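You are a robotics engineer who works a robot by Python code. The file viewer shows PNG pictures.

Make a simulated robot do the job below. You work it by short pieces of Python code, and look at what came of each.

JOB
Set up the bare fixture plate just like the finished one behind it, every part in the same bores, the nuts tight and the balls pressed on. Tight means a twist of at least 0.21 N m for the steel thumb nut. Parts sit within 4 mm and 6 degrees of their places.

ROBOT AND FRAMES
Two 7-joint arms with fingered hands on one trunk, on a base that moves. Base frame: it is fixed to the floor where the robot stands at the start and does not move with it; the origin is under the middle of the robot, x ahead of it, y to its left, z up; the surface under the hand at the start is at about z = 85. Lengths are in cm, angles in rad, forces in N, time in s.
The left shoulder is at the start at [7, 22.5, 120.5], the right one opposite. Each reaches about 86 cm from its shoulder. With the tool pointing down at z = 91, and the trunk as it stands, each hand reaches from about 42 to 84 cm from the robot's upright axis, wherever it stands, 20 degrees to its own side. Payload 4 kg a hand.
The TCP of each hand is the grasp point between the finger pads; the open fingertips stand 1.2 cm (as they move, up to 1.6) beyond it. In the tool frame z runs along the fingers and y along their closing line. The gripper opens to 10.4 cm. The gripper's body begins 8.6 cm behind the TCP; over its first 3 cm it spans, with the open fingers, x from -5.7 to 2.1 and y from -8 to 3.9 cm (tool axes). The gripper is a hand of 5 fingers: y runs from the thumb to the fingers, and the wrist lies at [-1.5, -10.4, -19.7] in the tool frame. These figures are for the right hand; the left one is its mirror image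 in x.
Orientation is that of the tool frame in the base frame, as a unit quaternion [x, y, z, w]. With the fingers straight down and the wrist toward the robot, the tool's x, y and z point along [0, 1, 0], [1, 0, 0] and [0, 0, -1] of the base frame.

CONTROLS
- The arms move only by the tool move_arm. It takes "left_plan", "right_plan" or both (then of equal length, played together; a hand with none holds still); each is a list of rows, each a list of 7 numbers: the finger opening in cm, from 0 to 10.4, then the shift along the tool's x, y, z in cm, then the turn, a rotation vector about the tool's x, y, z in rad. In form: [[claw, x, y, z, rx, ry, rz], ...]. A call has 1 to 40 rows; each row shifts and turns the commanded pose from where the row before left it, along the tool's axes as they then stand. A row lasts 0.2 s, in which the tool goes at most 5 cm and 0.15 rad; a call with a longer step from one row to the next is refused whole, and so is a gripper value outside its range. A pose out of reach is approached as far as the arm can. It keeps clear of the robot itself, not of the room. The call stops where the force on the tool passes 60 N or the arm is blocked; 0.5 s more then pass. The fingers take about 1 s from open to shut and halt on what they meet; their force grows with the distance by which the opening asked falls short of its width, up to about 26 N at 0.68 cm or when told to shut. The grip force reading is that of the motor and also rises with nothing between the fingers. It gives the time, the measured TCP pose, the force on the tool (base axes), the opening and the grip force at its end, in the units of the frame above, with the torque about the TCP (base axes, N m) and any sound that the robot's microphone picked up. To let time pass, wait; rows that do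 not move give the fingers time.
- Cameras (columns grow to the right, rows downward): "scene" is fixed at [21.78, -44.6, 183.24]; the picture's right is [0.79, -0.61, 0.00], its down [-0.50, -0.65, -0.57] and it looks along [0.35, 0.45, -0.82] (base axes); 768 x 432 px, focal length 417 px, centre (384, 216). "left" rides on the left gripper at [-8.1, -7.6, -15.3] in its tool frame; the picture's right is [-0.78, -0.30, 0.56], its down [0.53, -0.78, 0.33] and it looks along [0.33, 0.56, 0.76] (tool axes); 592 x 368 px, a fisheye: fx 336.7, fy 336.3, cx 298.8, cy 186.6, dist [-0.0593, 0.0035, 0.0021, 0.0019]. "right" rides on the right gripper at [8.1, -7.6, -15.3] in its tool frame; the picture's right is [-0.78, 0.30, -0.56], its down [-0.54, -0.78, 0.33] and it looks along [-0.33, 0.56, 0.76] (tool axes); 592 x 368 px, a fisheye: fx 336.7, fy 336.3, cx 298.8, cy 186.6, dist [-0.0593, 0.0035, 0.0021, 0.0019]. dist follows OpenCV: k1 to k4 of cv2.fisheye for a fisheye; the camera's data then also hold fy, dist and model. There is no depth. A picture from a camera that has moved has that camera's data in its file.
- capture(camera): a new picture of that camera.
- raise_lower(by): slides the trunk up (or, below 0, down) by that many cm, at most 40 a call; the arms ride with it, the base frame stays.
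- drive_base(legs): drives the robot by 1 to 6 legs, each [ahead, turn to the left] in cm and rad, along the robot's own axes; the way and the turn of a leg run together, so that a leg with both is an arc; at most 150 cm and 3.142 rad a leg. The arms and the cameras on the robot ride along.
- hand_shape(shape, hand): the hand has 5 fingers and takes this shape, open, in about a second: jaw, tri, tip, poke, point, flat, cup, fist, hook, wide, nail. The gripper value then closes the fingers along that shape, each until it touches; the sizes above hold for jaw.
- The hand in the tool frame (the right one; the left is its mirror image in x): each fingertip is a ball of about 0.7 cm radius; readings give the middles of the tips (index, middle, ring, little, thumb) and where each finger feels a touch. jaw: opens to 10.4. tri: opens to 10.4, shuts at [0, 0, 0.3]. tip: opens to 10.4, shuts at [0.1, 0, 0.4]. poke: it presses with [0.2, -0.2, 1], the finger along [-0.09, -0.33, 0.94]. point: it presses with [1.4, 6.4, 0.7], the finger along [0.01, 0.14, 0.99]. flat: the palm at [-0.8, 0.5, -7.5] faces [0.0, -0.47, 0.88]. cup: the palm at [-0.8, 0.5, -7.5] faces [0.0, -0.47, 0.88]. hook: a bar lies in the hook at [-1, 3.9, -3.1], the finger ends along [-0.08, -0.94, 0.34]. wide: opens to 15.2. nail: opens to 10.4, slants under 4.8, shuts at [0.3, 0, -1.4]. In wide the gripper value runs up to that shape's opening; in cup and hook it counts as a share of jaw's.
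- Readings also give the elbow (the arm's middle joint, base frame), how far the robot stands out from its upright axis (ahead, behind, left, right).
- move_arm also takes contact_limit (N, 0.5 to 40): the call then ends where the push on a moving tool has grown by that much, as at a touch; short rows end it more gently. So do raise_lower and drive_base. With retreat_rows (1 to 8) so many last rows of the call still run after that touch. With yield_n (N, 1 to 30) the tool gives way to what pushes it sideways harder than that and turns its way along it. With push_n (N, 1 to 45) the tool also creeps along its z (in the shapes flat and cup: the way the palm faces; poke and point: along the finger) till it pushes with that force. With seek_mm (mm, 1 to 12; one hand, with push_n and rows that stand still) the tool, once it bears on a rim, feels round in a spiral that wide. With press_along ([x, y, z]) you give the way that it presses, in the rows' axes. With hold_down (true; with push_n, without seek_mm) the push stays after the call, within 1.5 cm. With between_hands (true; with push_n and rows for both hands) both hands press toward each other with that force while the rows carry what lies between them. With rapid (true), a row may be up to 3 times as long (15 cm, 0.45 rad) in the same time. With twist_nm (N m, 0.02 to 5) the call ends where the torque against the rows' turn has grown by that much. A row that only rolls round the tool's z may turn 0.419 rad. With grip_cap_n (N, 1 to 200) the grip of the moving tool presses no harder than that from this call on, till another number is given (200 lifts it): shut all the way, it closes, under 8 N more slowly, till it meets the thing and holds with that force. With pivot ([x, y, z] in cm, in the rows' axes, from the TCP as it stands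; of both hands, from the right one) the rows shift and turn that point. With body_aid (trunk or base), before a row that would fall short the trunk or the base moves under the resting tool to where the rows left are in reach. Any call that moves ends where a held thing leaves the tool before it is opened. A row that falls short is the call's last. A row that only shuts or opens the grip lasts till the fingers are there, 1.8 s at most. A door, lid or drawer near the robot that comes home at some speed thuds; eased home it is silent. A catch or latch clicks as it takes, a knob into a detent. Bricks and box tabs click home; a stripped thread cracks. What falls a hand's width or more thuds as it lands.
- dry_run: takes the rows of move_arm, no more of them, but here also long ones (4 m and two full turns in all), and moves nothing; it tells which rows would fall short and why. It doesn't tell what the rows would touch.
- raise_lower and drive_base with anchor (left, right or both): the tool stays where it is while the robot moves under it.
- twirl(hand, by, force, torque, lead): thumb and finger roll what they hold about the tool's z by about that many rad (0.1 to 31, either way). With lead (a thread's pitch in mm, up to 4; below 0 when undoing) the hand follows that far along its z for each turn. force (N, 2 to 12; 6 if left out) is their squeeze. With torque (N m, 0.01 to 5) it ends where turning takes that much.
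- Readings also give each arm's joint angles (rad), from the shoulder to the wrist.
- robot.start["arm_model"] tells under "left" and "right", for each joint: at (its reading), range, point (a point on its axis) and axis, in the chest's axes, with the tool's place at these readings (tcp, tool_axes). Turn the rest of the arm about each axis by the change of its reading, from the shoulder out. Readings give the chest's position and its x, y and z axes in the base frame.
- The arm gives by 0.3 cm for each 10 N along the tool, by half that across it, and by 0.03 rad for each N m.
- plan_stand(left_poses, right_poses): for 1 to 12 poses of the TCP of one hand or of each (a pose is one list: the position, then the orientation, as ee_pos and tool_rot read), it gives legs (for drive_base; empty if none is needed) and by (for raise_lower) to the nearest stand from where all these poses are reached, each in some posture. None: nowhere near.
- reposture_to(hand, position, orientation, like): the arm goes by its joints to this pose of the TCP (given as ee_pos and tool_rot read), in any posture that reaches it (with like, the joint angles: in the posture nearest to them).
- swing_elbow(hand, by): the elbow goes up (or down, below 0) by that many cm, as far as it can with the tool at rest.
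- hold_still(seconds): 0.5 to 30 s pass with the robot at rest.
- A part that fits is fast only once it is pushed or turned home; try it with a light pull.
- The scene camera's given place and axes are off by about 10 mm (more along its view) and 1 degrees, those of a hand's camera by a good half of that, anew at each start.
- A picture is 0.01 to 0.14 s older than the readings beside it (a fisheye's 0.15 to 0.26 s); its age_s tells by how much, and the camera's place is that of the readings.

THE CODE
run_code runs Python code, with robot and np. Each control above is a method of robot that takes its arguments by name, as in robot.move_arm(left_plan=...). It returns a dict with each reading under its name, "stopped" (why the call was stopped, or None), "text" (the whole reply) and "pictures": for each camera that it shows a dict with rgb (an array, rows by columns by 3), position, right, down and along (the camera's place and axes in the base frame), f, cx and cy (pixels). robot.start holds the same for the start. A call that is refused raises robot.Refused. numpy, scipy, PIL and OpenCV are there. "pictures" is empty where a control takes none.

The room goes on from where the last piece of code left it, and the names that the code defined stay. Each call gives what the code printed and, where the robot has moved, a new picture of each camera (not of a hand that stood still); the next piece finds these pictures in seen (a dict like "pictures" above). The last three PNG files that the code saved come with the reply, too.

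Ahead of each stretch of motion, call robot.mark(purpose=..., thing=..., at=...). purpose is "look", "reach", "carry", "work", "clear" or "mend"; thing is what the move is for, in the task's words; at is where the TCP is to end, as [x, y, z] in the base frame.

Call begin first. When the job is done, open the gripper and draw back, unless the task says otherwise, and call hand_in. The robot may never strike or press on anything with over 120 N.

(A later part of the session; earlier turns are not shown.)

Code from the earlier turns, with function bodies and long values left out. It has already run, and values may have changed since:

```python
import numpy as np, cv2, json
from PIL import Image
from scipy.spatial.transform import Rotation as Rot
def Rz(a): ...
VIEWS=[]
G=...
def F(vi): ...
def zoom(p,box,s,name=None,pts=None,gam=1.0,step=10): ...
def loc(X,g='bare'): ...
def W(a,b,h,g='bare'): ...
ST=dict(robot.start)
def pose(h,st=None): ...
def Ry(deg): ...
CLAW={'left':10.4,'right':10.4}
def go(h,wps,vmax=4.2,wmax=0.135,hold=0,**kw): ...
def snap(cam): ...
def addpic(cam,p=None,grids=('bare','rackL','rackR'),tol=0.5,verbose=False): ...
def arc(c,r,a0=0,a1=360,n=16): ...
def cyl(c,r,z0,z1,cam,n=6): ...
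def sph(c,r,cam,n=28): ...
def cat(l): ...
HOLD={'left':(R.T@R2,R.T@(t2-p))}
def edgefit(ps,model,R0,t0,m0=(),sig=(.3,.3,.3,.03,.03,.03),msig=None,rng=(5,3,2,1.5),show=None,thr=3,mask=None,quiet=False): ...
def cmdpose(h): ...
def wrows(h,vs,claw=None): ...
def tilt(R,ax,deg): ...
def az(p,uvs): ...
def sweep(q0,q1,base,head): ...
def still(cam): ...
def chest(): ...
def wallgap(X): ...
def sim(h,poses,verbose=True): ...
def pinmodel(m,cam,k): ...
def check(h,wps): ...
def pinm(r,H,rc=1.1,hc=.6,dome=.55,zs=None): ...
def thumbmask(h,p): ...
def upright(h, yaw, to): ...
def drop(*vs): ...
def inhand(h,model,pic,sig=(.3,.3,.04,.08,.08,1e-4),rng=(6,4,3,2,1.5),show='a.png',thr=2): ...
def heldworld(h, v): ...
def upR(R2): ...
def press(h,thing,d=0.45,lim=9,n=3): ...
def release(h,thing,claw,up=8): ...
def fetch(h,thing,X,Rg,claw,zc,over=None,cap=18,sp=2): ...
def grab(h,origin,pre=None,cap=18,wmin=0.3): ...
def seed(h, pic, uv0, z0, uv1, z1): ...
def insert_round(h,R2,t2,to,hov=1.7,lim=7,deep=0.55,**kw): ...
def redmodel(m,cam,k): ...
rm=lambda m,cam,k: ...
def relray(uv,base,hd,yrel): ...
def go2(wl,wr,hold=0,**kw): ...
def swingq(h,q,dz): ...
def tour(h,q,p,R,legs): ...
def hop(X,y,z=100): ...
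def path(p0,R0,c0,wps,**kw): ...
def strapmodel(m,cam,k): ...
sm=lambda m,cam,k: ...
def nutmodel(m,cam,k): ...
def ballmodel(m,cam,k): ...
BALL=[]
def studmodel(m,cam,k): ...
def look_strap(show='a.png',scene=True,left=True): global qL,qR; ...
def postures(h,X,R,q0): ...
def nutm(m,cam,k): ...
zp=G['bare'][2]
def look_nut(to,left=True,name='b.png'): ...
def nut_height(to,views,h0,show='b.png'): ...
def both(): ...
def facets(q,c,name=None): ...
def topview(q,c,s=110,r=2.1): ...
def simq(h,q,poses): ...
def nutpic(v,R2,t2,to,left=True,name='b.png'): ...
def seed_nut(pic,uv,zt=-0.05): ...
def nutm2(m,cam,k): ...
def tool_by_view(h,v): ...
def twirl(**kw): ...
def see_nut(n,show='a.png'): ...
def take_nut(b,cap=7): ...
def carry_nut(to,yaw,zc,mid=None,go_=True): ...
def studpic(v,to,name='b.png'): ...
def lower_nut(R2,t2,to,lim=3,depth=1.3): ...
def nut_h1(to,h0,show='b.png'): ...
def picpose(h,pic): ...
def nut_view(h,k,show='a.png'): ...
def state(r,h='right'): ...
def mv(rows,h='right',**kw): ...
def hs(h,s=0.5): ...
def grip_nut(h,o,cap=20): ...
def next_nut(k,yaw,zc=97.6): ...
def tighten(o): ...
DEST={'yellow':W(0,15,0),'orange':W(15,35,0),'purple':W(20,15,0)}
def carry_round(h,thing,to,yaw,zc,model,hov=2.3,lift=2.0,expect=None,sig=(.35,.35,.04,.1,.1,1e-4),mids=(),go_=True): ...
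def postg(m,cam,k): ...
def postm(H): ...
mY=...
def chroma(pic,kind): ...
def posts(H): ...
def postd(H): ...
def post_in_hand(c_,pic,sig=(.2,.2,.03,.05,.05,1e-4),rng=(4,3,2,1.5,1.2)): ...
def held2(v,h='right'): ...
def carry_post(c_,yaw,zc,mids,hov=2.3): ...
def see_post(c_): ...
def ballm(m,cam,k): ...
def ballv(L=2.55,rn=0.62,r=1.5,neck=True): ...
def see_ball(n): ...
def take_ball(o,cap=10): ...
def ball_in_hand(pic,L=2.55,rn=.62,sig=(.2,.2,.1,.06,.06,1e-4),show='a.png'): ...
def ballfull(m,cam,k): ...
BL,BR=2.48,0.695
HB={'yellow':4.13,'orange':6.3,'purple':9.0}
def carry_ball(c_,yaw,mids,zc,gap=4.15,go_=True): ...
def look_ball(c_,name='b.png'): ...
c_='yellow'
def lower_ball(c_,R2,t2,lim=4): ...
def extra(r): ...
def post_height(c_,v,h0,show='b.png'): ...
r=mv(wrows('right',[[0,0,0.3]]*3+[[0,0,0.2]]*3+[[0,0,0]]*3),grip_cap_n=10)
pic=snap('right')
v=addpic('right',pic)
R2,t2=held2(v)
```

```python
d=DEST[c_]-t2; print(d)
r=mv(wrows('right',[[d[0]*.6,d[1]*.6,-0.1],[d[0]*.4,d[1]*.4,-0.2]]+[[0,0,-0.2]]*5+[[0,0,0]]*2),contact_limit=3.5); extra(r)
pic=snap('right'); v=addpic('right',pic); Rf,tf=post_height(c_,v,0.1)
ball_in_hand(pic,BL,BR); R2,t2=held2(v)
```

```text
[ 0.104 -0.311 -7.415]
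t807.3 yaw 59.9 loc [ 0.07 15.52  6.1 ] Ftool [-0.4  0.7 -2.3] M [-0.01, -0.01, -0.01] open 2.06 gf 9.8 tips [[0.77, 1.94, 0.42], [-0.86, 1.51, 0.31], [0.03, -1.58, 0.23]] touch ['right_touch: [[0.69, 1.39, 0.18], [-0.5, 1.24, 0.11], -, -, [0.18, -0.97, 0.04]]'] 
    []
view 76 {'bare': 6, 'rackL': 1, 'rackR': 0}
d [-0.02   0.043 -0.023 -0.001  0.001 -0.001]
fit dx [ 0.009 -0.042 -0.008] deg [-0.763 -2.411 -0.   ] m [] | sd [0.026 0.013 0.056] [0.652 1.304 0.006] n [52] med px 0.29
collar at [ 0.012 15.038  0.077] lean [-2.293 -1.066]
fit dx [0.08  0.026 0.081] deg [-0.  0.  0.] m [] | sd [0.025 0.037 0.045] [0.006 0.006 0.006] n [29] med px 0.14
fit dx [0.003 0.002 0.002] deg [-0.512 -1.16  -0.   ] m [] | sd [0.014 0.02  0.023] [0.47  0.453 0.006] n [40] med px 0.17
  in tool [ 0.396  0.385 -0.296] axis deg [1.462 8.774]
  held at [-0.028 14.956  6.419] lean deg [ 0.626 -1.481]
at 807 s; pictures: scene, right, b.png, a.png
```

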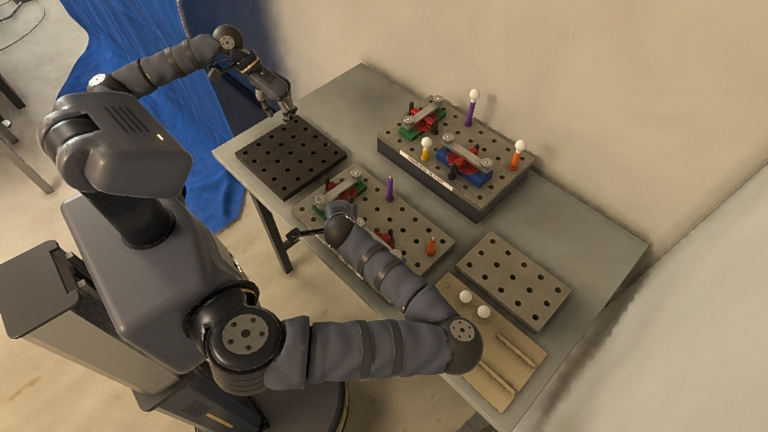

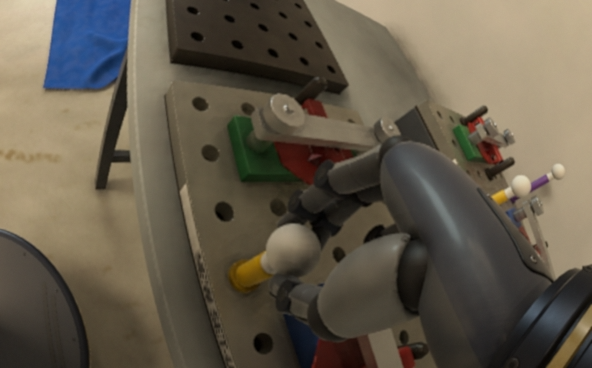

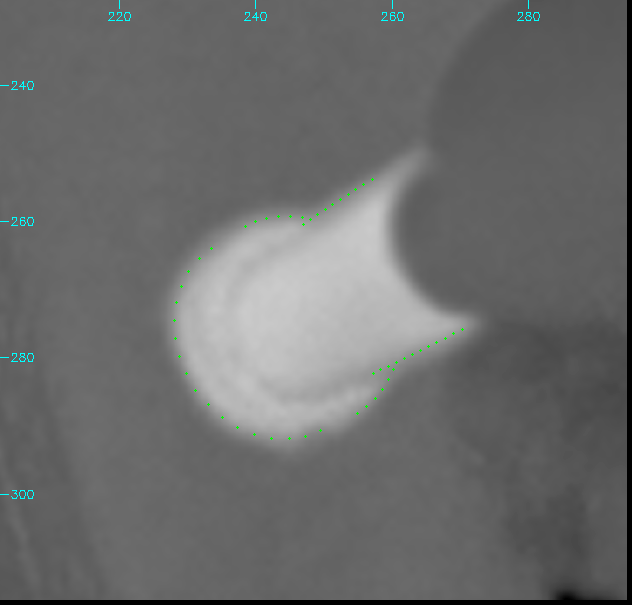

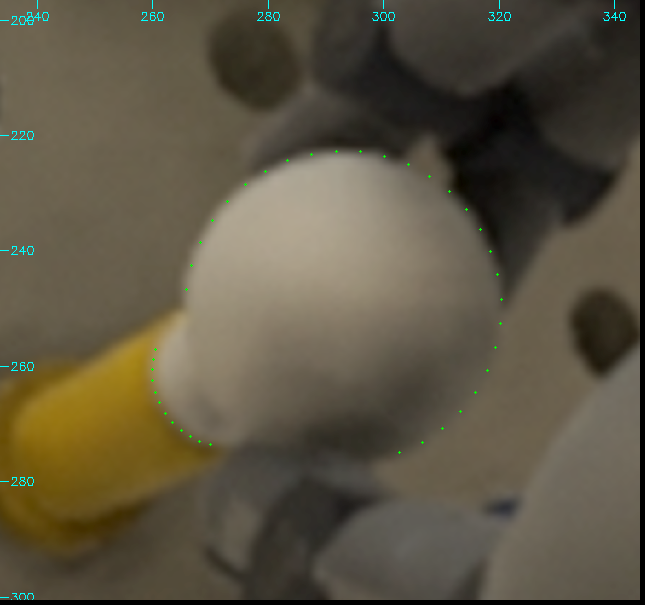

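```python
release('right','white ball',4.6)
pc,Rc=cmdpose('right'); X=BALL[1]+[-0.07,-0.05,1.9]
for yaw in (10,-10,-30):
    wp=[(np.r_[pc[:2],98.6],Rc,4.6,1.0),(np.array([56,-12,99]),Ry((yaw+60)/2-15),4.4,6),(np.r_[X[:2],94],Ry(yaw),4.4,2),(X,Ry(yaw),4.4,0,2)]
    print(yaw,check('right',wp))
# the model's balls against its collars, from the nearest views
def mfit(c_,a,b_,views,h):
    qs=[F(i) for i in views]
    _,tb,_=edgefit(qs,ballv(neck=False),np.eye(3),W(a,b_,h,'model'),sig=(.3,.3,.4,1e-4,1e-4,1e-4),rng=(4,3,2,1.5),show='a.png',thr=2)
    print(c_,'ball over model plate',tb-W(a,b_,0,'model'))
mfit('yellow',0,15,[51,53,55,61],6.7)
```

```text
right t809.0 pos [47.6   9.6  93.15] loc [ 0.08 15.36  5.93] yaw 59.85 tilt [2.67 6.86] F [-0.7, 0.2, -0.4] M [-0.02, -0.02, 0.03] open 4.59 gf 0.0  right joints allow a turn about the tool's z of: [2.094, -3.84]
end q [ 1.35  1.23 -1.65  1.97  0.91 -0.85  0.85] elbow [ 30.6 -46.1 117.3] min wall gap elbow 10.2 wrist 27.3 err 0.00
15 rows: every row is in reach
10 False
end q [ 1.33  1.17 -1.63  2.02  0.73 -1.11  1.3 ] elbow [ 32.5 -45.1 116.6] min wall gap elbow 11.0 wrist 31.0 err 0.00
16 rows: every row is in reach
-10 True
end q [ 1.32  1.07 -1.61  2.01  0.69 -1.4   1.64] elbow [ 35.3 -43.3 115.8] min wall gap elbow 12.1 wrist 34.4 err 0.00
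17 rows: every row is in reach
-30 True
fit dx [ 0.73   0.097 -0.238] deg [ 0. -0.  0.] m [] | sd [0.131 0.018 0.035] [0.006 0.006 0.006] n [35, 35, 35, 35] med px 0.25
yellow ball over model plate [0.73  0.097 6.462]
at 809 s; pictures: scene, right, a.png
```

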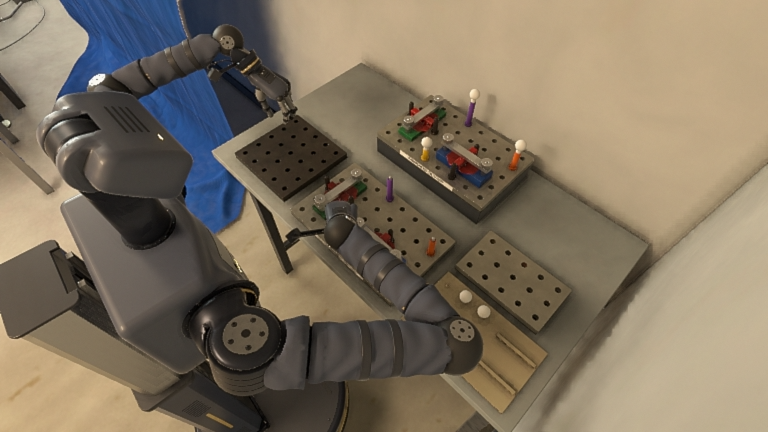

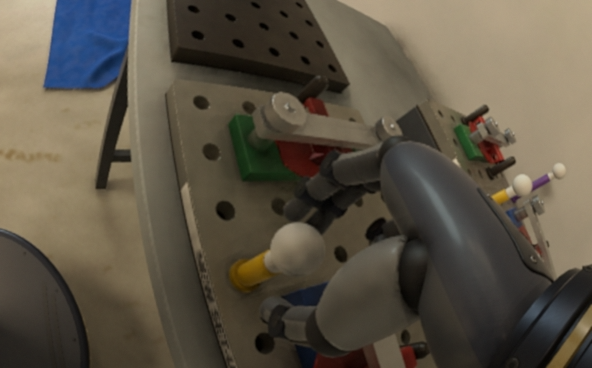

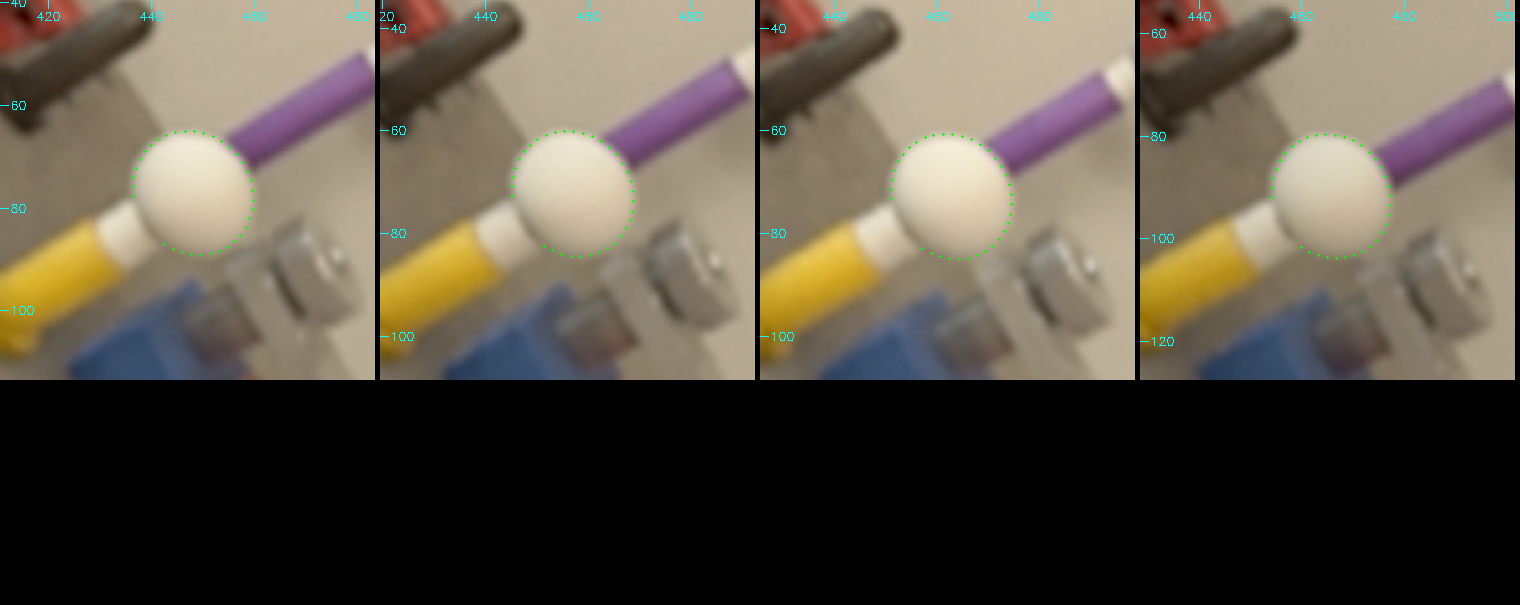

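```python
yaw=-20
wp=[(np.r_[pc[:2],98.6],Rc,4.6,1.0),(np.array([56,-12,99]),Ry(5),4.4,6),(np.r_[X[:2],94],Ry(yaw),4.4,2),(X,Ry(yaw),4.4,0,2)]
if check('right',wp):
    robot.mark(purpose='reach',thing='white ball',at=(BALL[1]+[0,0,0.5]).tolist())
    r=go('right',wp,hold=3); print(ST['right_elbow'])
    b,o=see_ball(1)
```

```text
end q [ 1.33  1.12 -1.62  2.02  0.7  -1.26  1.48] elbow [ 33.8 -44.3 116.2] min wall gap elbow 11.5 wrist 32.7 err 0.00
16 rows: every row is in reach
right t813.0 pos [ 63.25 -22.92  90.05] loc [11.42 49.62  2.83] yaw -20.04 tilt [ 0.07 -0.09] F [-0.4, -1.0, -0.3] M [0.0, 0.02, 0.0] open 4.46 gf 0.1  right joints allow a turn about the tool's z of: [1.92, -3.84]
[33.69, -44.62, 115.98]
fit dx [-0.098 -0.042  0.024] deg [ 0. -0.  0.] m [] | sd [0.011 0.025 0.04 ] [0.006 0.006 0.006] n [35] med px 0.13
ball in tool [0.149 0.128 2.003] [11.407 49.518  0.947]
at 813 s; pictures: scene, right, a.png
```

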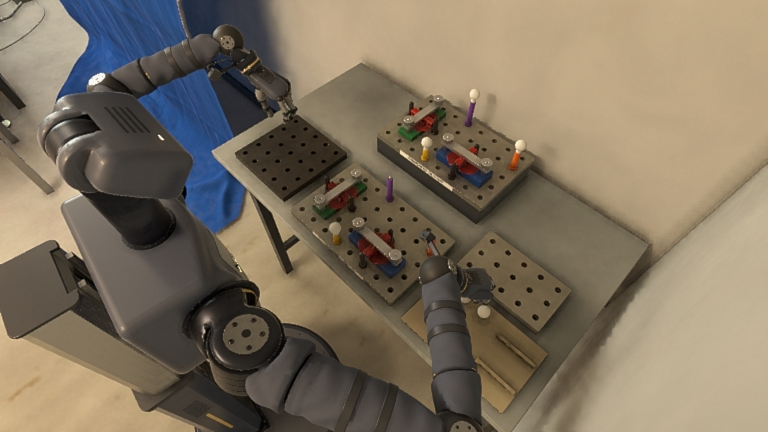

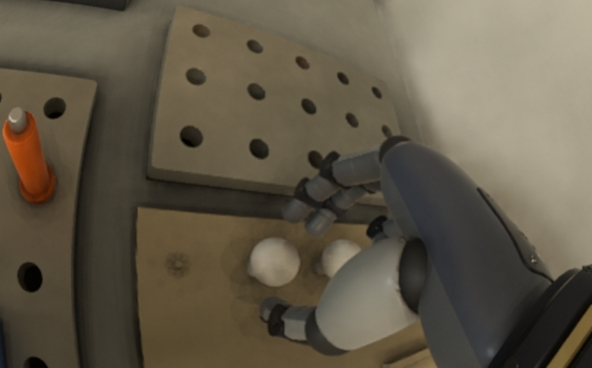

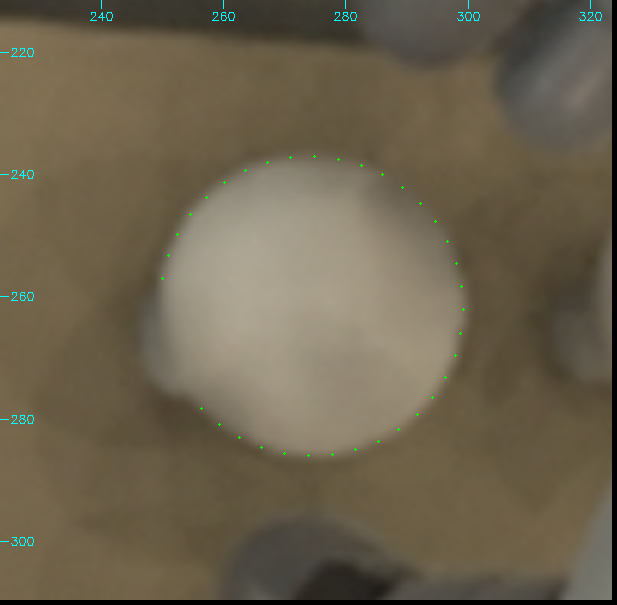

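```python
def take_ball(o,cap=10):
    aim=np.array([0.05,0.17,0.56]); d=o-aim; c=CLAW['right']
    r=mv([[c,d[0],d[1],d[2]*.4,0,0,0],[c,0,0,d[2]*.4,0,0,0],[c-.5,0,0,d[2]*.2,0,0,0],[0,0,0,0,0,0,0],[0,0,0,0,0,0,0],[0,0,0,0,0,0,0],[0,0,0,0,0,0,0]],grip_cap_n=cap)
    if r['stopped'] or ST['right_opening']<1.6: raise Exception('grip failed')
    HOLD['right']=(np.diag([1.,-1,-1]),aim-[0,0,.1])
take_ball(o); ball_in_hand(snap('right'),BL,BR)
c_='purple'; pc,Rc=cmdpose('right')
mids=[(np.array([64,-21,97.]),Ry(-15),0,3),(np.array([66,-12,101.]),Ry(0),0,5)]
carry_ball(c_,45,mids,102.5,go_=False)
```

```text
t816.0 yaw -20.0 loc [11.52 49.46  1.48] Ftool [ 0.  -0.  -0.3] M [0.01, 0.03, 0.01] open 2.43 gf 6.9 tips [[0.89, 1.7, 0.32], [-0.89, 1.65, 0.36], [0.04, -2.1, 0.23]] touch ['right_touch: [[0.78, 1.24, 0.47], [-0.7, 1.05, 0.39], -, -, [0.15, -1.61, 0.35]]'] 
fit dx [ 0.027  0.312 -0.033] deg [ 0. -0.  0.] m [] | sd [0.029 0.029 0.053] [0.006 0.006 0.006] n [27] med px 0.13
fit dx [ 0.    -0.004  0.002] deg [-3.072  0.553 -0.   ] m [] | sd [0.015 0.016 0.025] [0.44  0.45  0.006] n [37] med px 0.09
  in tool [ 0.078 -0.138  0.492] axis deg [ 0.553 -3.071]
end q [ 1.53  0.33 -1.49  1.52  1.27 -1.1   0.49] elbow [ 49.5 -23.6 119.1] min wall gap elbow 11.8 wrist 32.8 err 0.00
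16 rows: every row is in reach
[[63.2, -22.7, 89.3], [63.2, -22.7, 90.1], [63.4, -22.4, 91.5], [63.7, -21.7, 94.4], [64.3, -19.4, 97.6], [65.2, -15.8, 99.3], [65.8, -11.9, 100.6], [66.2, -8.7, 101.1], [66.4, -4.8, 101.4], [66.7, -0.7, 101.7], [66.9, 3.4, 101.9], [67.2, 7.5, 102.2], [67.4, 10.8, 102.4], [67.4, 11.7, 102.4], [67.5, 12.6, 101.7], [67.5, 12.6, 100.8]]
at 816 s; pictures: scene, right, a.png
```

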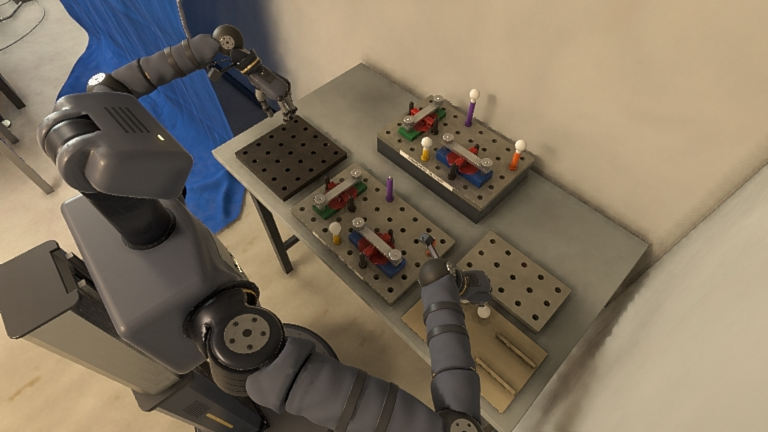

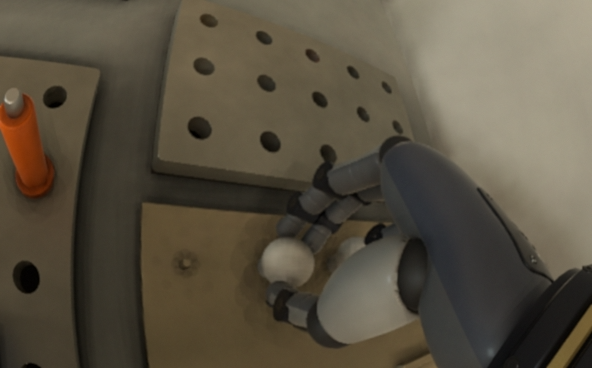

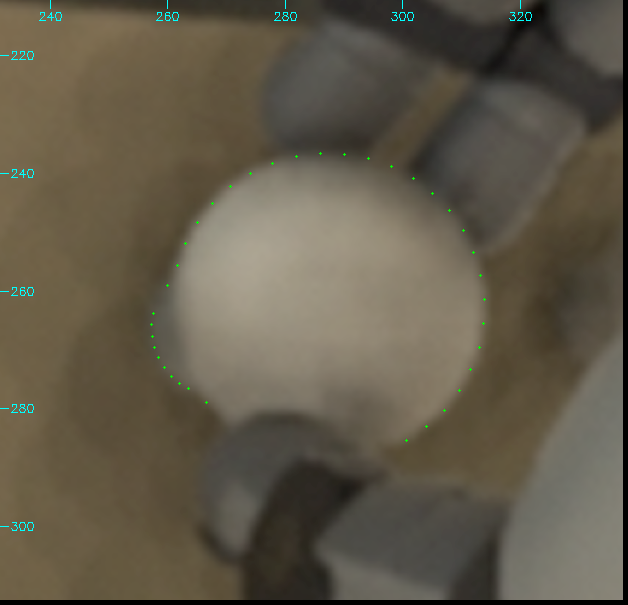

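```python
def ballv(L=2.55,rn=0.62,r=1.5,neck=True):
    def f(m,cam,k):
        d=np.degrees(np.arctan2(cam[1],cam[0])); S=sph([0,0,0],r,cam,n=40)
        keep=np.abs(np.arange(40)-10)>4
        E=[(S[0][keep],S[1][keep])]
        if neck: E.append(arc([0,0,-L],rn,d-62,d+62,16))
        return cat(E)
    return f
pic=snap('right')
for ty in (-8,0,-5):
    HOLD['right']=(Rot.from_rotvec(np.radians([ty,0,0])).as_matrix()@np.diag([1.,-1,-1]),HOLD['right'][1]); ball_in_hand(pic,BL,BR,sig=(.2,.2,.1,.1,.1,1e-4),show='c.png')
v,R2,t2=carry_ball(c_,45,mids,102.5)
```

```text
fit dx [-0.002  0.005 -0.002] deg [-0.  0.  0.] m [] | sd [0.037 0.027 0.067] [0.006 0.006 0.006] n [23] med px 0.16
fit dx [-0.005 -0.007 -0.005] deg [-7.114  1.358  0.   ] m [] | sd [0.016 0.012 0.026] [0.588 0.433 0.006] n [35] med px 0.16
  in tool [ 0.071 -0.134  0.498] axis deg [  1.354 -14.937]
fit dx [0.016 0.022 0.019] deg [-0. -0.  0.] m [] | sd [0.035 0.036 0.062] [0.006 0.006 0.006] n [24] med px 0.18
fit dx [-0.001 -0.007  0.001] deg [-3.243  0.509 -0.   ] m [] | sd [0.016 0.017 0.026] [0.408 0.372 0.006] n [38] med px 0.12
  in tool [ 0.086 -0.149  0.478] axis deg [ 0.509 -3.241]
fit dx [-0.01  -0.005 -0.017] deg [ 0.  0. -0.] m [] | sd [0.036 0.029 0.063] [0.006 0.006 0.006] n [24] med px 0.13
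fit dx [ 0.001 -0.002  0.002] deg [1.869 0.375 0.   ] m [] | sd [0.016 0.015 0.026] [0.405 0.374 0.006] n [38] med px 0.14
  in tool [ 0.078 -0.14   0.493] axis deg [ 0.375 -3.13 ]
end q [ 1.53  0.32 -1.49  1.52  1.27 -1.1   0.49] elbow [ 49.5 -23.5 119.1] min wall gap elbow 11.8 wrist 32.8 err 0.00
16 rows: every row is in reach
[[63.2, -22.7, 89.3], [63.2, -22.7, 90.1], [63.4, -22.4, 91.5], [63.7, -21.7, 94.4], [64.3, -19.4, 97.6], [65.2, -15.8, 99.3], [65.8, -11.9, 100.6], [66.2, -8.7, 101.1], [66.4, -4.8, 101.4], [66.7, -0.7, 101.7], [66.9, 3.4, 101.9], [67.2, 7.5, 102.2], [67.4, 10.8, 102.4], [67.4, 11.7, 102.4], [67.5, 12.6, 101.7], [67.5, 12.6, 100.8]]
right t819.9 pos [ 67.53  12.7  100.79] loc [20.24 14.85 13.57] yaw 45.19 tilt [-2.28 -1.91] F [-0.5, 0.0, 0.6] M [-0.05, -0.01, -0.01] open 2.26 gf 10.0  right_touch: [[0.71, 1.34, 0.51], [-0.75, 1.19, 0.47], -, -, [0.13, -1.52, 0.33]] | right joints allow a turn about the tool's z of: [2.094, -1.571]
[49.35, -23.78, 118.71]
view 77 {'bare': 11, 'rackL': 10, 'rackR': 0}
d [-0.002  0.029 -0.039  0.001 -0.001  0.001]
fit dx [-0.036 -0.073 -0.068] deg [ 0.  0. -0.] m [] | sd [0.037 0.035 0.07 ] [0.006 0.006 0.006] n [24] med px 0.13
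fit dx [-0.001 -0.003 -0.008] deg [ 0.994 -0.175  0.   ] m [] | sd [0.016 0.015 0.027] [0.382 0.354 0.006] n [40] med px 0.10
  in tool [ 0.04  -0.059  0.564] axis deg [ 0.2   -2.136]
  held at [20.053 14.924 12.979] lean deg [ 0.757 -0.369]
neck end [20.02  14.94  10.499]
at 820 s; pictures: scene, right, c.png, a.png, b.png
```

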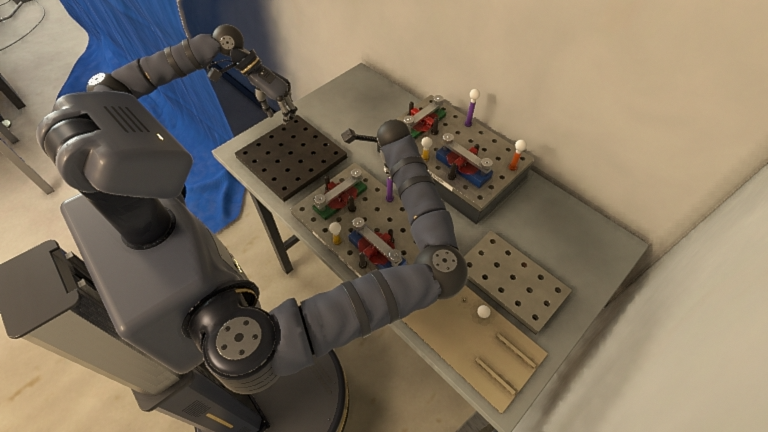

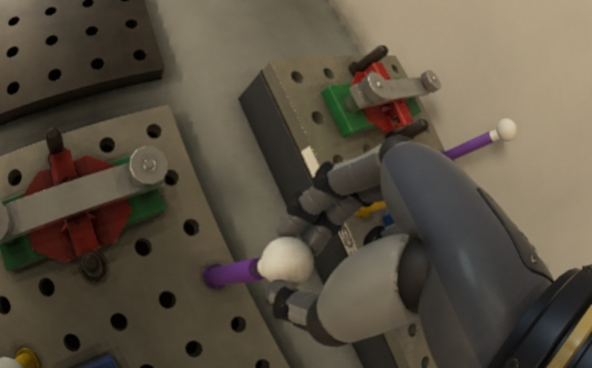

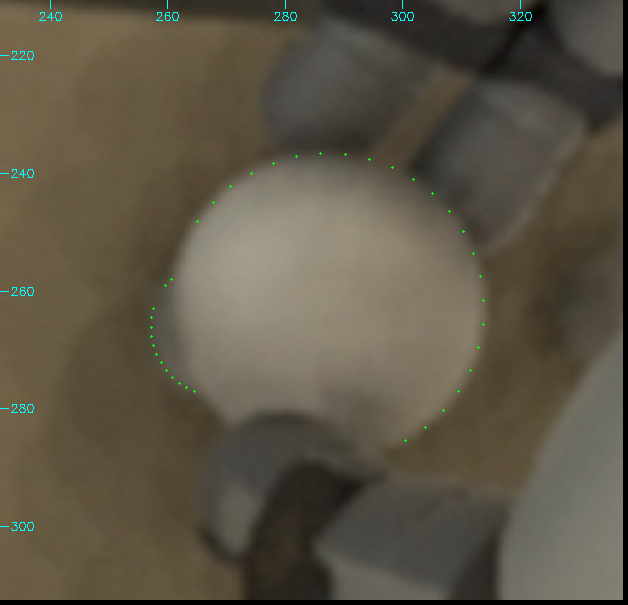

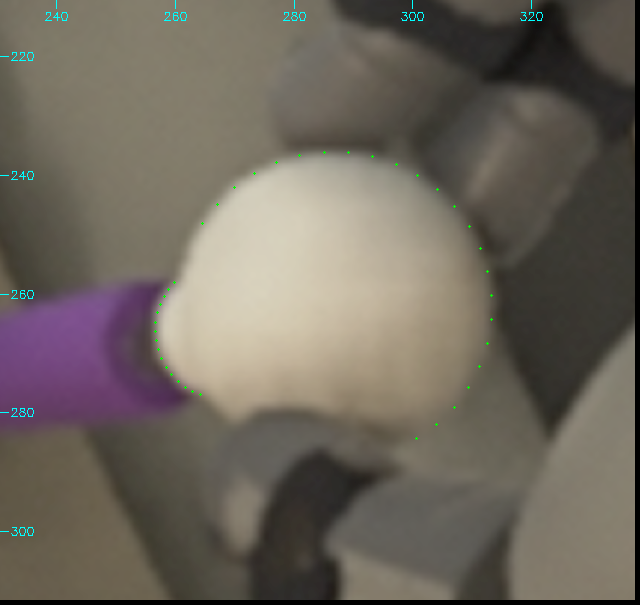

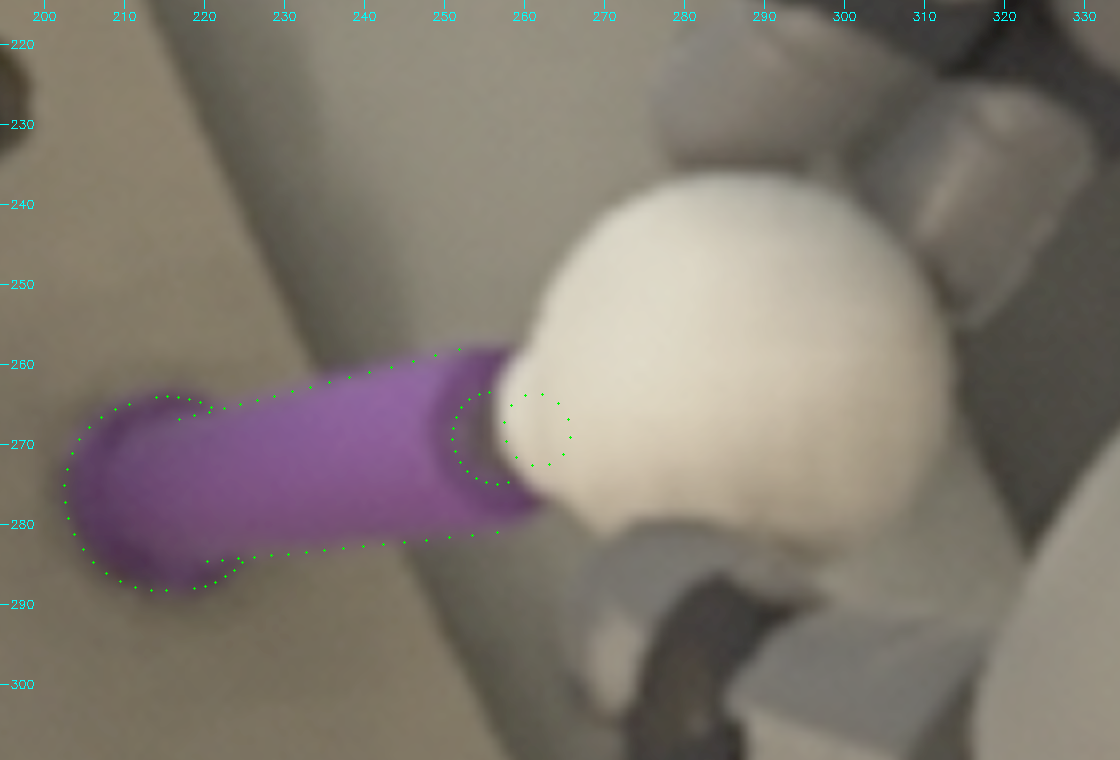

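```python
t2c=t2-[0.03,0.03,0]   # the post's top shows 0.4 mm toward the fingers
v,R2,t2=lower_ball(c_,R2,t2c)
```

```text
t822.1 yaw 45.2 loc [20.14 14.98 12.25] Ftool [ 0.1  0.5 -1.1] M [-0.02, 0.02, -0.02] open 2.25 gf 9.9 tips [[0.89, 1.7, 0.32], [-0.9, 1.52, 0.4], [-0.09, -1.97, 0.26]] touch ['right_touch: [[0.75, 1.19, 0.46], [-0.79, 1.28, 0.53], -, -, [-0.05, -1.49, 0.39]]'] 
view 78 {'bare': 11, 'rackL': 8, 'rackR': 0}
d [ 0.02  -0.018  0.044  0.002 -0.    -0.   ]
fit dx [-0.087 -0.064 -0.06 ] deg [-0. -0. -0.] m [] | sd [0.04  0.039 0.074] [0.006 0.006 0.006] n [23] med px 0.23
fit dx [-0.004 -0.003 -0.005] deg [-0.044 -0.537  0.   ] m [] | sd [0.016 0.016 0.027] [0.395 0.376 0.006] n [39] med px 0.11
  in tool [-0.051  0.01   0.627] axis deg [-0.337 -2.18 ]
  held at [20.08  15.091 11.517] lean deg [0.952 0.057]
neck end [20.039 15.088  9.037]
at 822 s; pictures: scene, right, a.png, b.png
```

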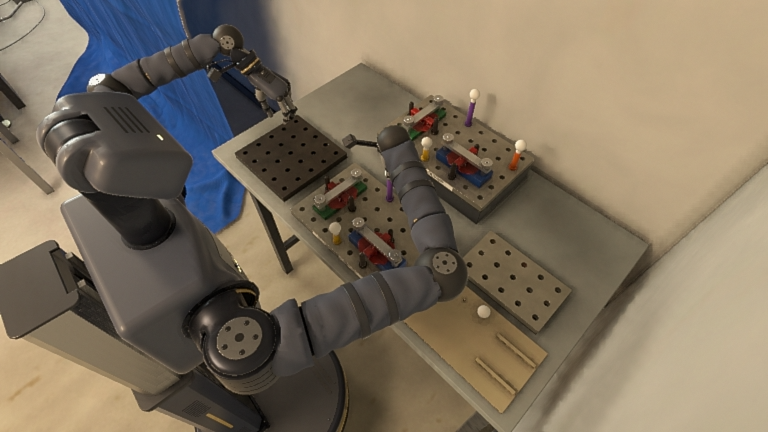

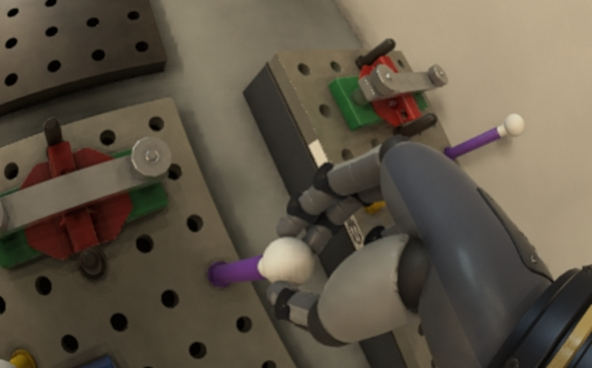

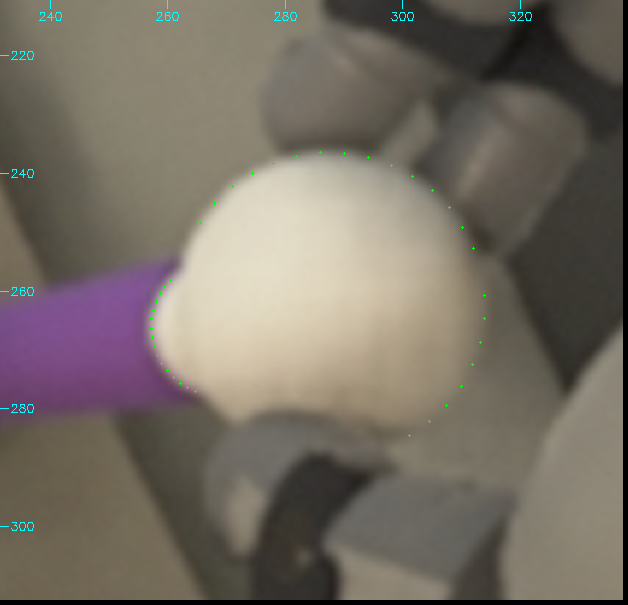

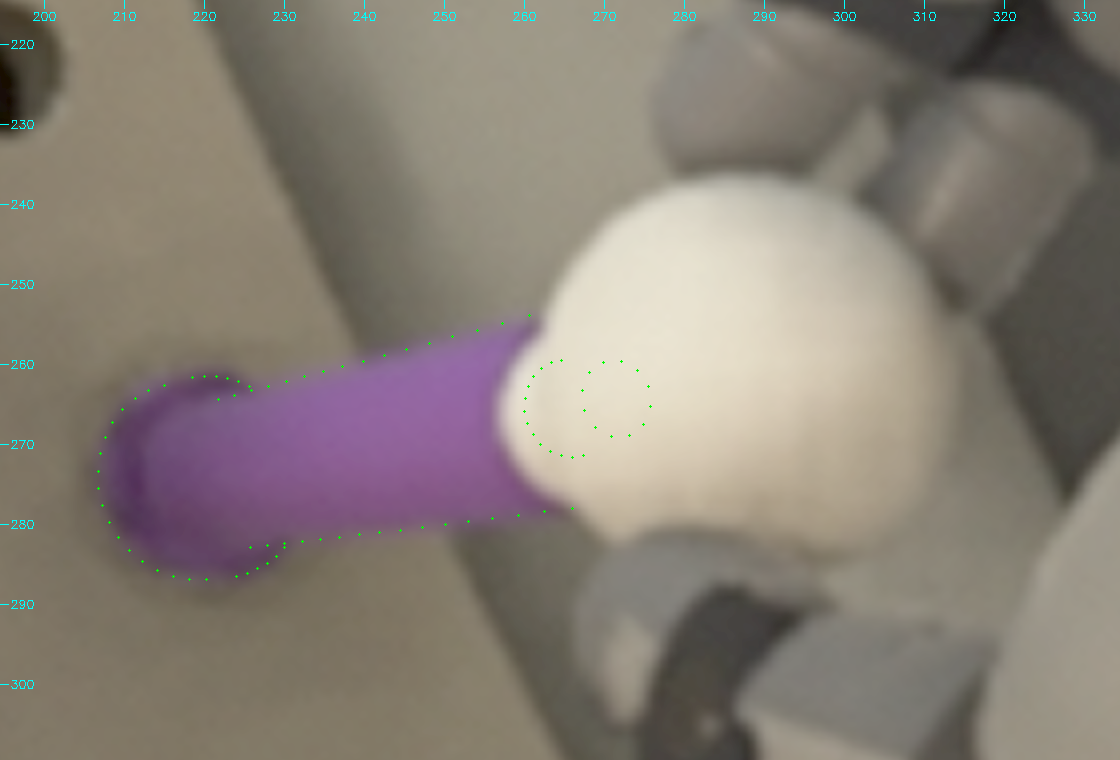

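```python
def press_ball(n=7):
    robot.mark(purpose='work',thing='white ball',at=(pose('right')[0]-[0,0,0.3]).tolist())
    r=mv(wrows('right',[[0,0,-0.11]]*n+[[0,0,0]]*2),contact_limit=10,grip_cap_n=16); extra(r); return 'snap' in r['text']
z_before=pose('right')[0][2]; cz=cmdpose('right')[0][2]
ok=press_ball(); print(ok,cz-cmdpose('right')[0][2],z_before-pose('right')[0][2])
pic=snap('right'); v=addpic('right',pic); Rf,tf=post_height(c_,v,0.0); ball_in_hand(pic,BL,BR); R2,t2=held2(v)
```

```text
t824.3 yaw 45.1 loc [20.28 14.82 12.  ] Ftool [ 0.1  0.5 -1.1] M [-0.01, 0.02, -0.02] open 2.02 gf 15.7 tips [[0.86, 1.64, 0.43], [-0.93, 1.46, 0.4], [-0.14, -2.07, 0.27]] touch ['right_touch: [[0.73, 1.21, 0.52], [-0.84, 1.13, 0.48], -, -, [0.01, -1.48, 0.43]]'] stopped in row 8 (right hand): the force on the tool changed by as much as was asked; the commanded pose now lies on the row's line, as far along as the tool got
    ['heard: snap', "stopped in row 8 (right hand): the force on the tool changed by as much as was asked; the commanded pose now lies on the row's line, as far along as the tool got"]
True 0.05884886181873128 0.25
view 79 {'bare': 10, 'rackL': 7, 'rackR': 0}
d [ 0.046 -0.039  0.139  0.001  0.001  0.   ]
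fit dx [0.007 0.022 0.203] deg [-0.625 -1.14  -0.   ] m [] | sd [0.026 0.009 0.082] [0.157 0.842 0.006] n [50] med px 0.14
collar at [20.02  14.968  0.181] lean [-1.05  -0.766]
fit dx [ 0.01   0.031 -0.04 ] deg [ 0.  0. -0.] m [] | sd [0.037 0.035 0.068] [0.006 0.006 0.006] n [23] med px 0.15
fit dx [-0.002 -0.001 -0.001] deg [ 0.792 -0.181  0.   ] m [] | sd [0.016 0.016 0.027] [0.399 0.367 0.006] n [39] med px 0.11
  in tool [-0.043 -0.018  0.669] axis deg [-0.518 -1.389]
  held at [20.237 14.947 11.409] lean deg [ 1.393 -0.055]
at 824 s; pictures: scene, b.png, a.png
```

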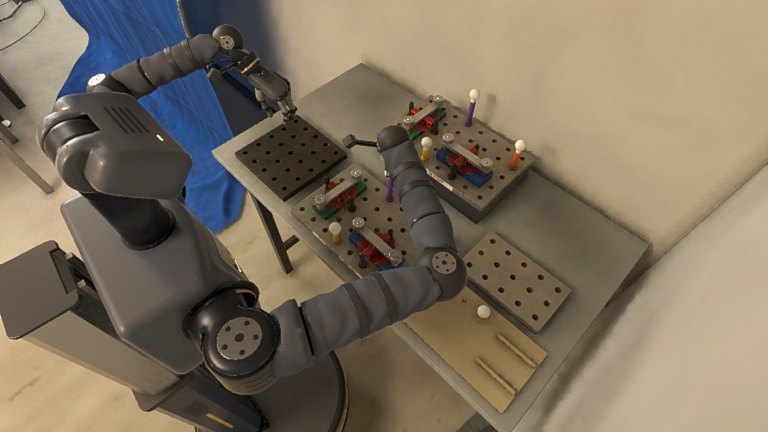

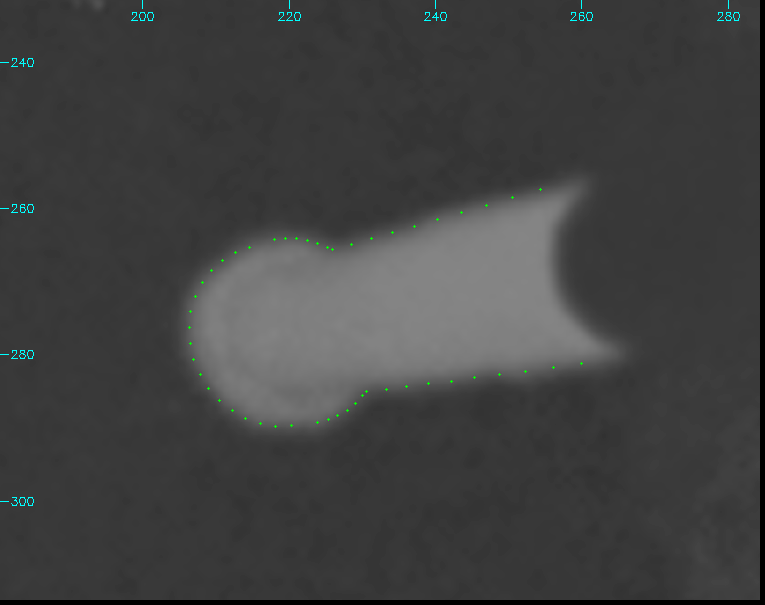

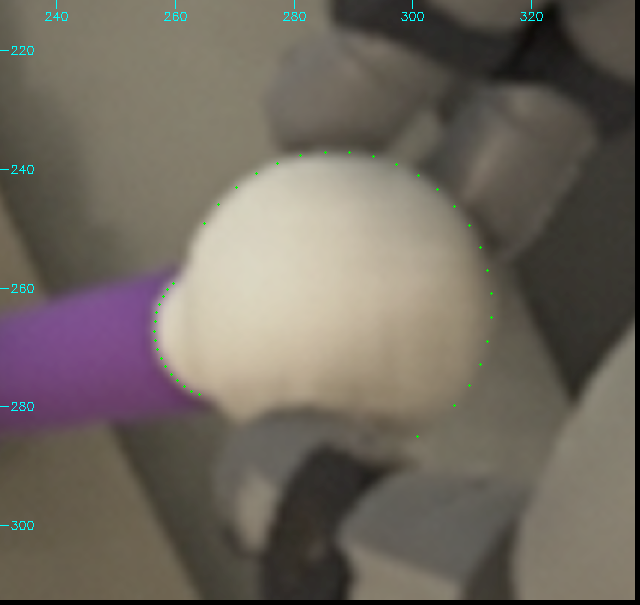

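```python
h_before=loc(tf)[2]
r=mv(wrows('right',[[0,0,0.22]]*2+[[0,0,0]]*3),grip_cap_n=11); extra(r)
pic=snap('right'); v=addpic('right',pic); Rf,tf=post_height(c_,v,0.4); ball_in_hand(pic,BL,BR); R2,t2=held2(v)
print('collar rose by',loc(tf)[2]-h_before)
```

```text
t825.4 yaw 45.1 loc [20.18 14.91 12.29] Ftool [0.6 0.  1.1] M [0.01, -0.02, -0.01] open 2.08 gf 11.1 tips [[0.86, 1.64, 0.43], [-0.87, 1.53, 0.42], [0.04, -1.99, 0.32]] touch ['right_touch: [[0.69, 1.22, 0.65], [-0.72, 1.05, 0.66], -, -, [0.1, -1.43, 0.44]]'] 
    []
view 80 {'bare': 10, 'rackL': 6, 'rackR': 0}
d [-0.01   0.057 -0.056  0.001 -0.001 -0.001]
fit dx [-0.029 -0.048 -0.287] deg [-1.053 -1.436  0.   ] m [] | sd [0.026 0.01  0.084] [0.148 0.889 0.006] n [50] med px 0.21
collar at [19.975 15.033  0.097] lean [-1.289 -1.229]
fit dx [ 0.074  0.046 -0.046] deg [-0.  0. -0.] m [] | sd [0.037 0.036 0.067] [0.006 0.006 0.006] n [23] med px 0.24
fit dx [ 0.001  0.004 -0.   ] deg [0.24  0.285 0.   ] m [] | sd [0.017 0.017 0.026] [0.412 0.372 0.006] n [40] med px 0.14
  in tool [ 0.032 -0.067  0.715] axis deg [-0.233 -1.149]
  held at [20.128 14.932 11.597] lean deg [ 1.525 -0.452]
collar rose by -0.08366560595878525
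at 825 s; pictures: scene, b.png, a.png
```

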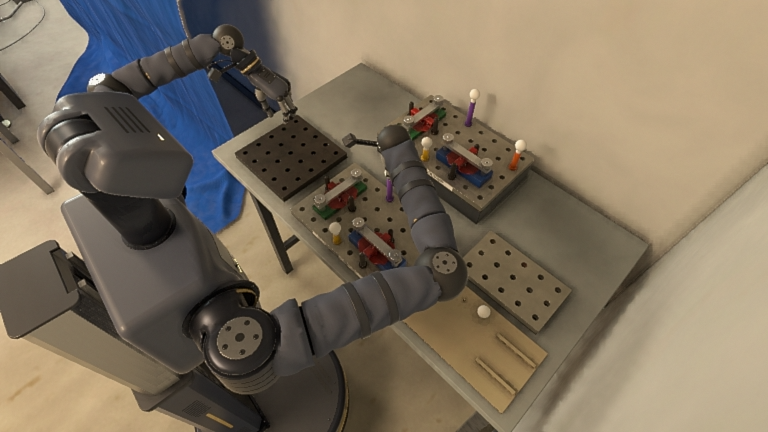

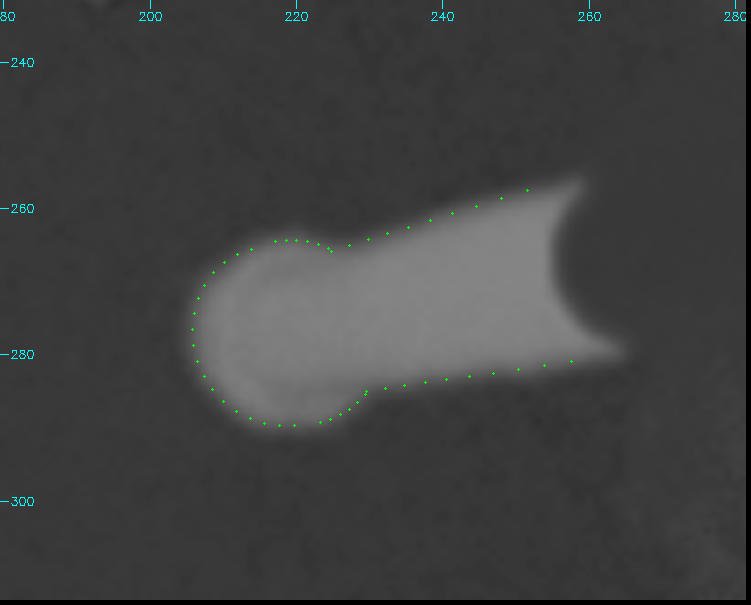

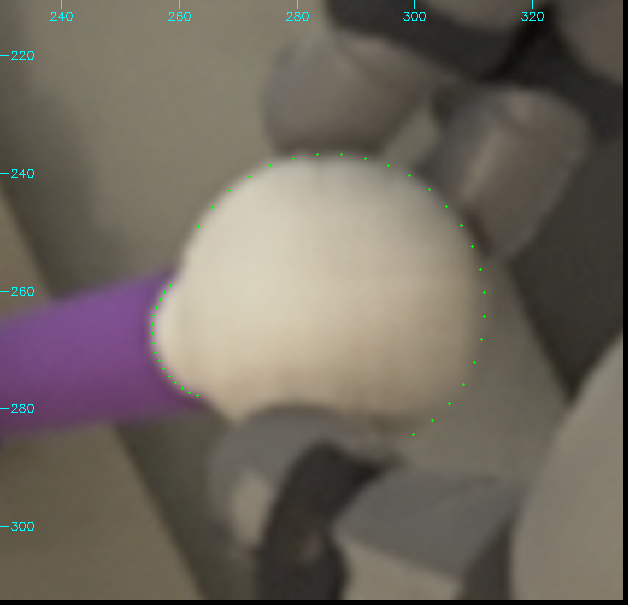

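```python
v_a=79
r=mv(wrows('right',[[0,0,0.22]]*2+[[0,0,0]]*3)); extra(r)
pic=snap('right'); v=addpic('right',pic); Rf,tf=post_height(c_,v,0.5); ball_in_hand(pic,BL,BR); R2,t2=held2(v)
Image.fromarray(np.vstack([zoom(VIEWS[i]['p'],(190,240,320,305),8,gam=.6) for i in (v_a,v)])).save('c.png')
```

```text
t826.5 yaw 45.1 loc [20.4  14.81 12.8 ] Ftool [0.5 0.2 0.9] M [0.0, 0.0, -0.01] open 1.98 gf 10.9 tips [[0.86, 1.64, 0.43], [-0.97, 1.53, 0.38], [0.04, -1.99, 0.32]] touch ['right_touch: [[0.76, 1.29, 0.59], [-0.62, 1.15, 0.68], -, -, [0.11, -1.49, 0.47]]'] 
    []
view 81 {'bare': 11, 'rackL': 9, 'rackR': 0}
d [-0.016  0.004  0.092  0.001  0.001 -0.001]
fit dx [-0.007  0.012  0.324] deg [-0.597 -0.395 -0.   ] m [] | sd [0.026 0.01  0.083] [0.165 0.88  0.006] n [51] med px 0.25
collar at [20.004 14.976  0.805] lean [-0.315 -0.642]
fit dx [ 0.016 -0.007 -0.095] deg [-0. -0.  0.] m [] | sd [0.037 0.036 0.067] [0.006 0.006 0.006] n [22] med px 0.19
fit dx [-0.003 -0.001 -0.006] deg [-0.032 -0.253 -0.   ] m [] | sd [0.016 0.016 0.026] [0.41  0.38  0.006] n [38] med px 0.12
  in tool [ 0.046 -0.058  0.816] axis deg [-0.485 -1.181]
  held at [20.23  14.942 11.986] lean deg [ 1.501 -0.244]
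at 827 s; pictures: scene, right, b.png, a.png, c.png
```

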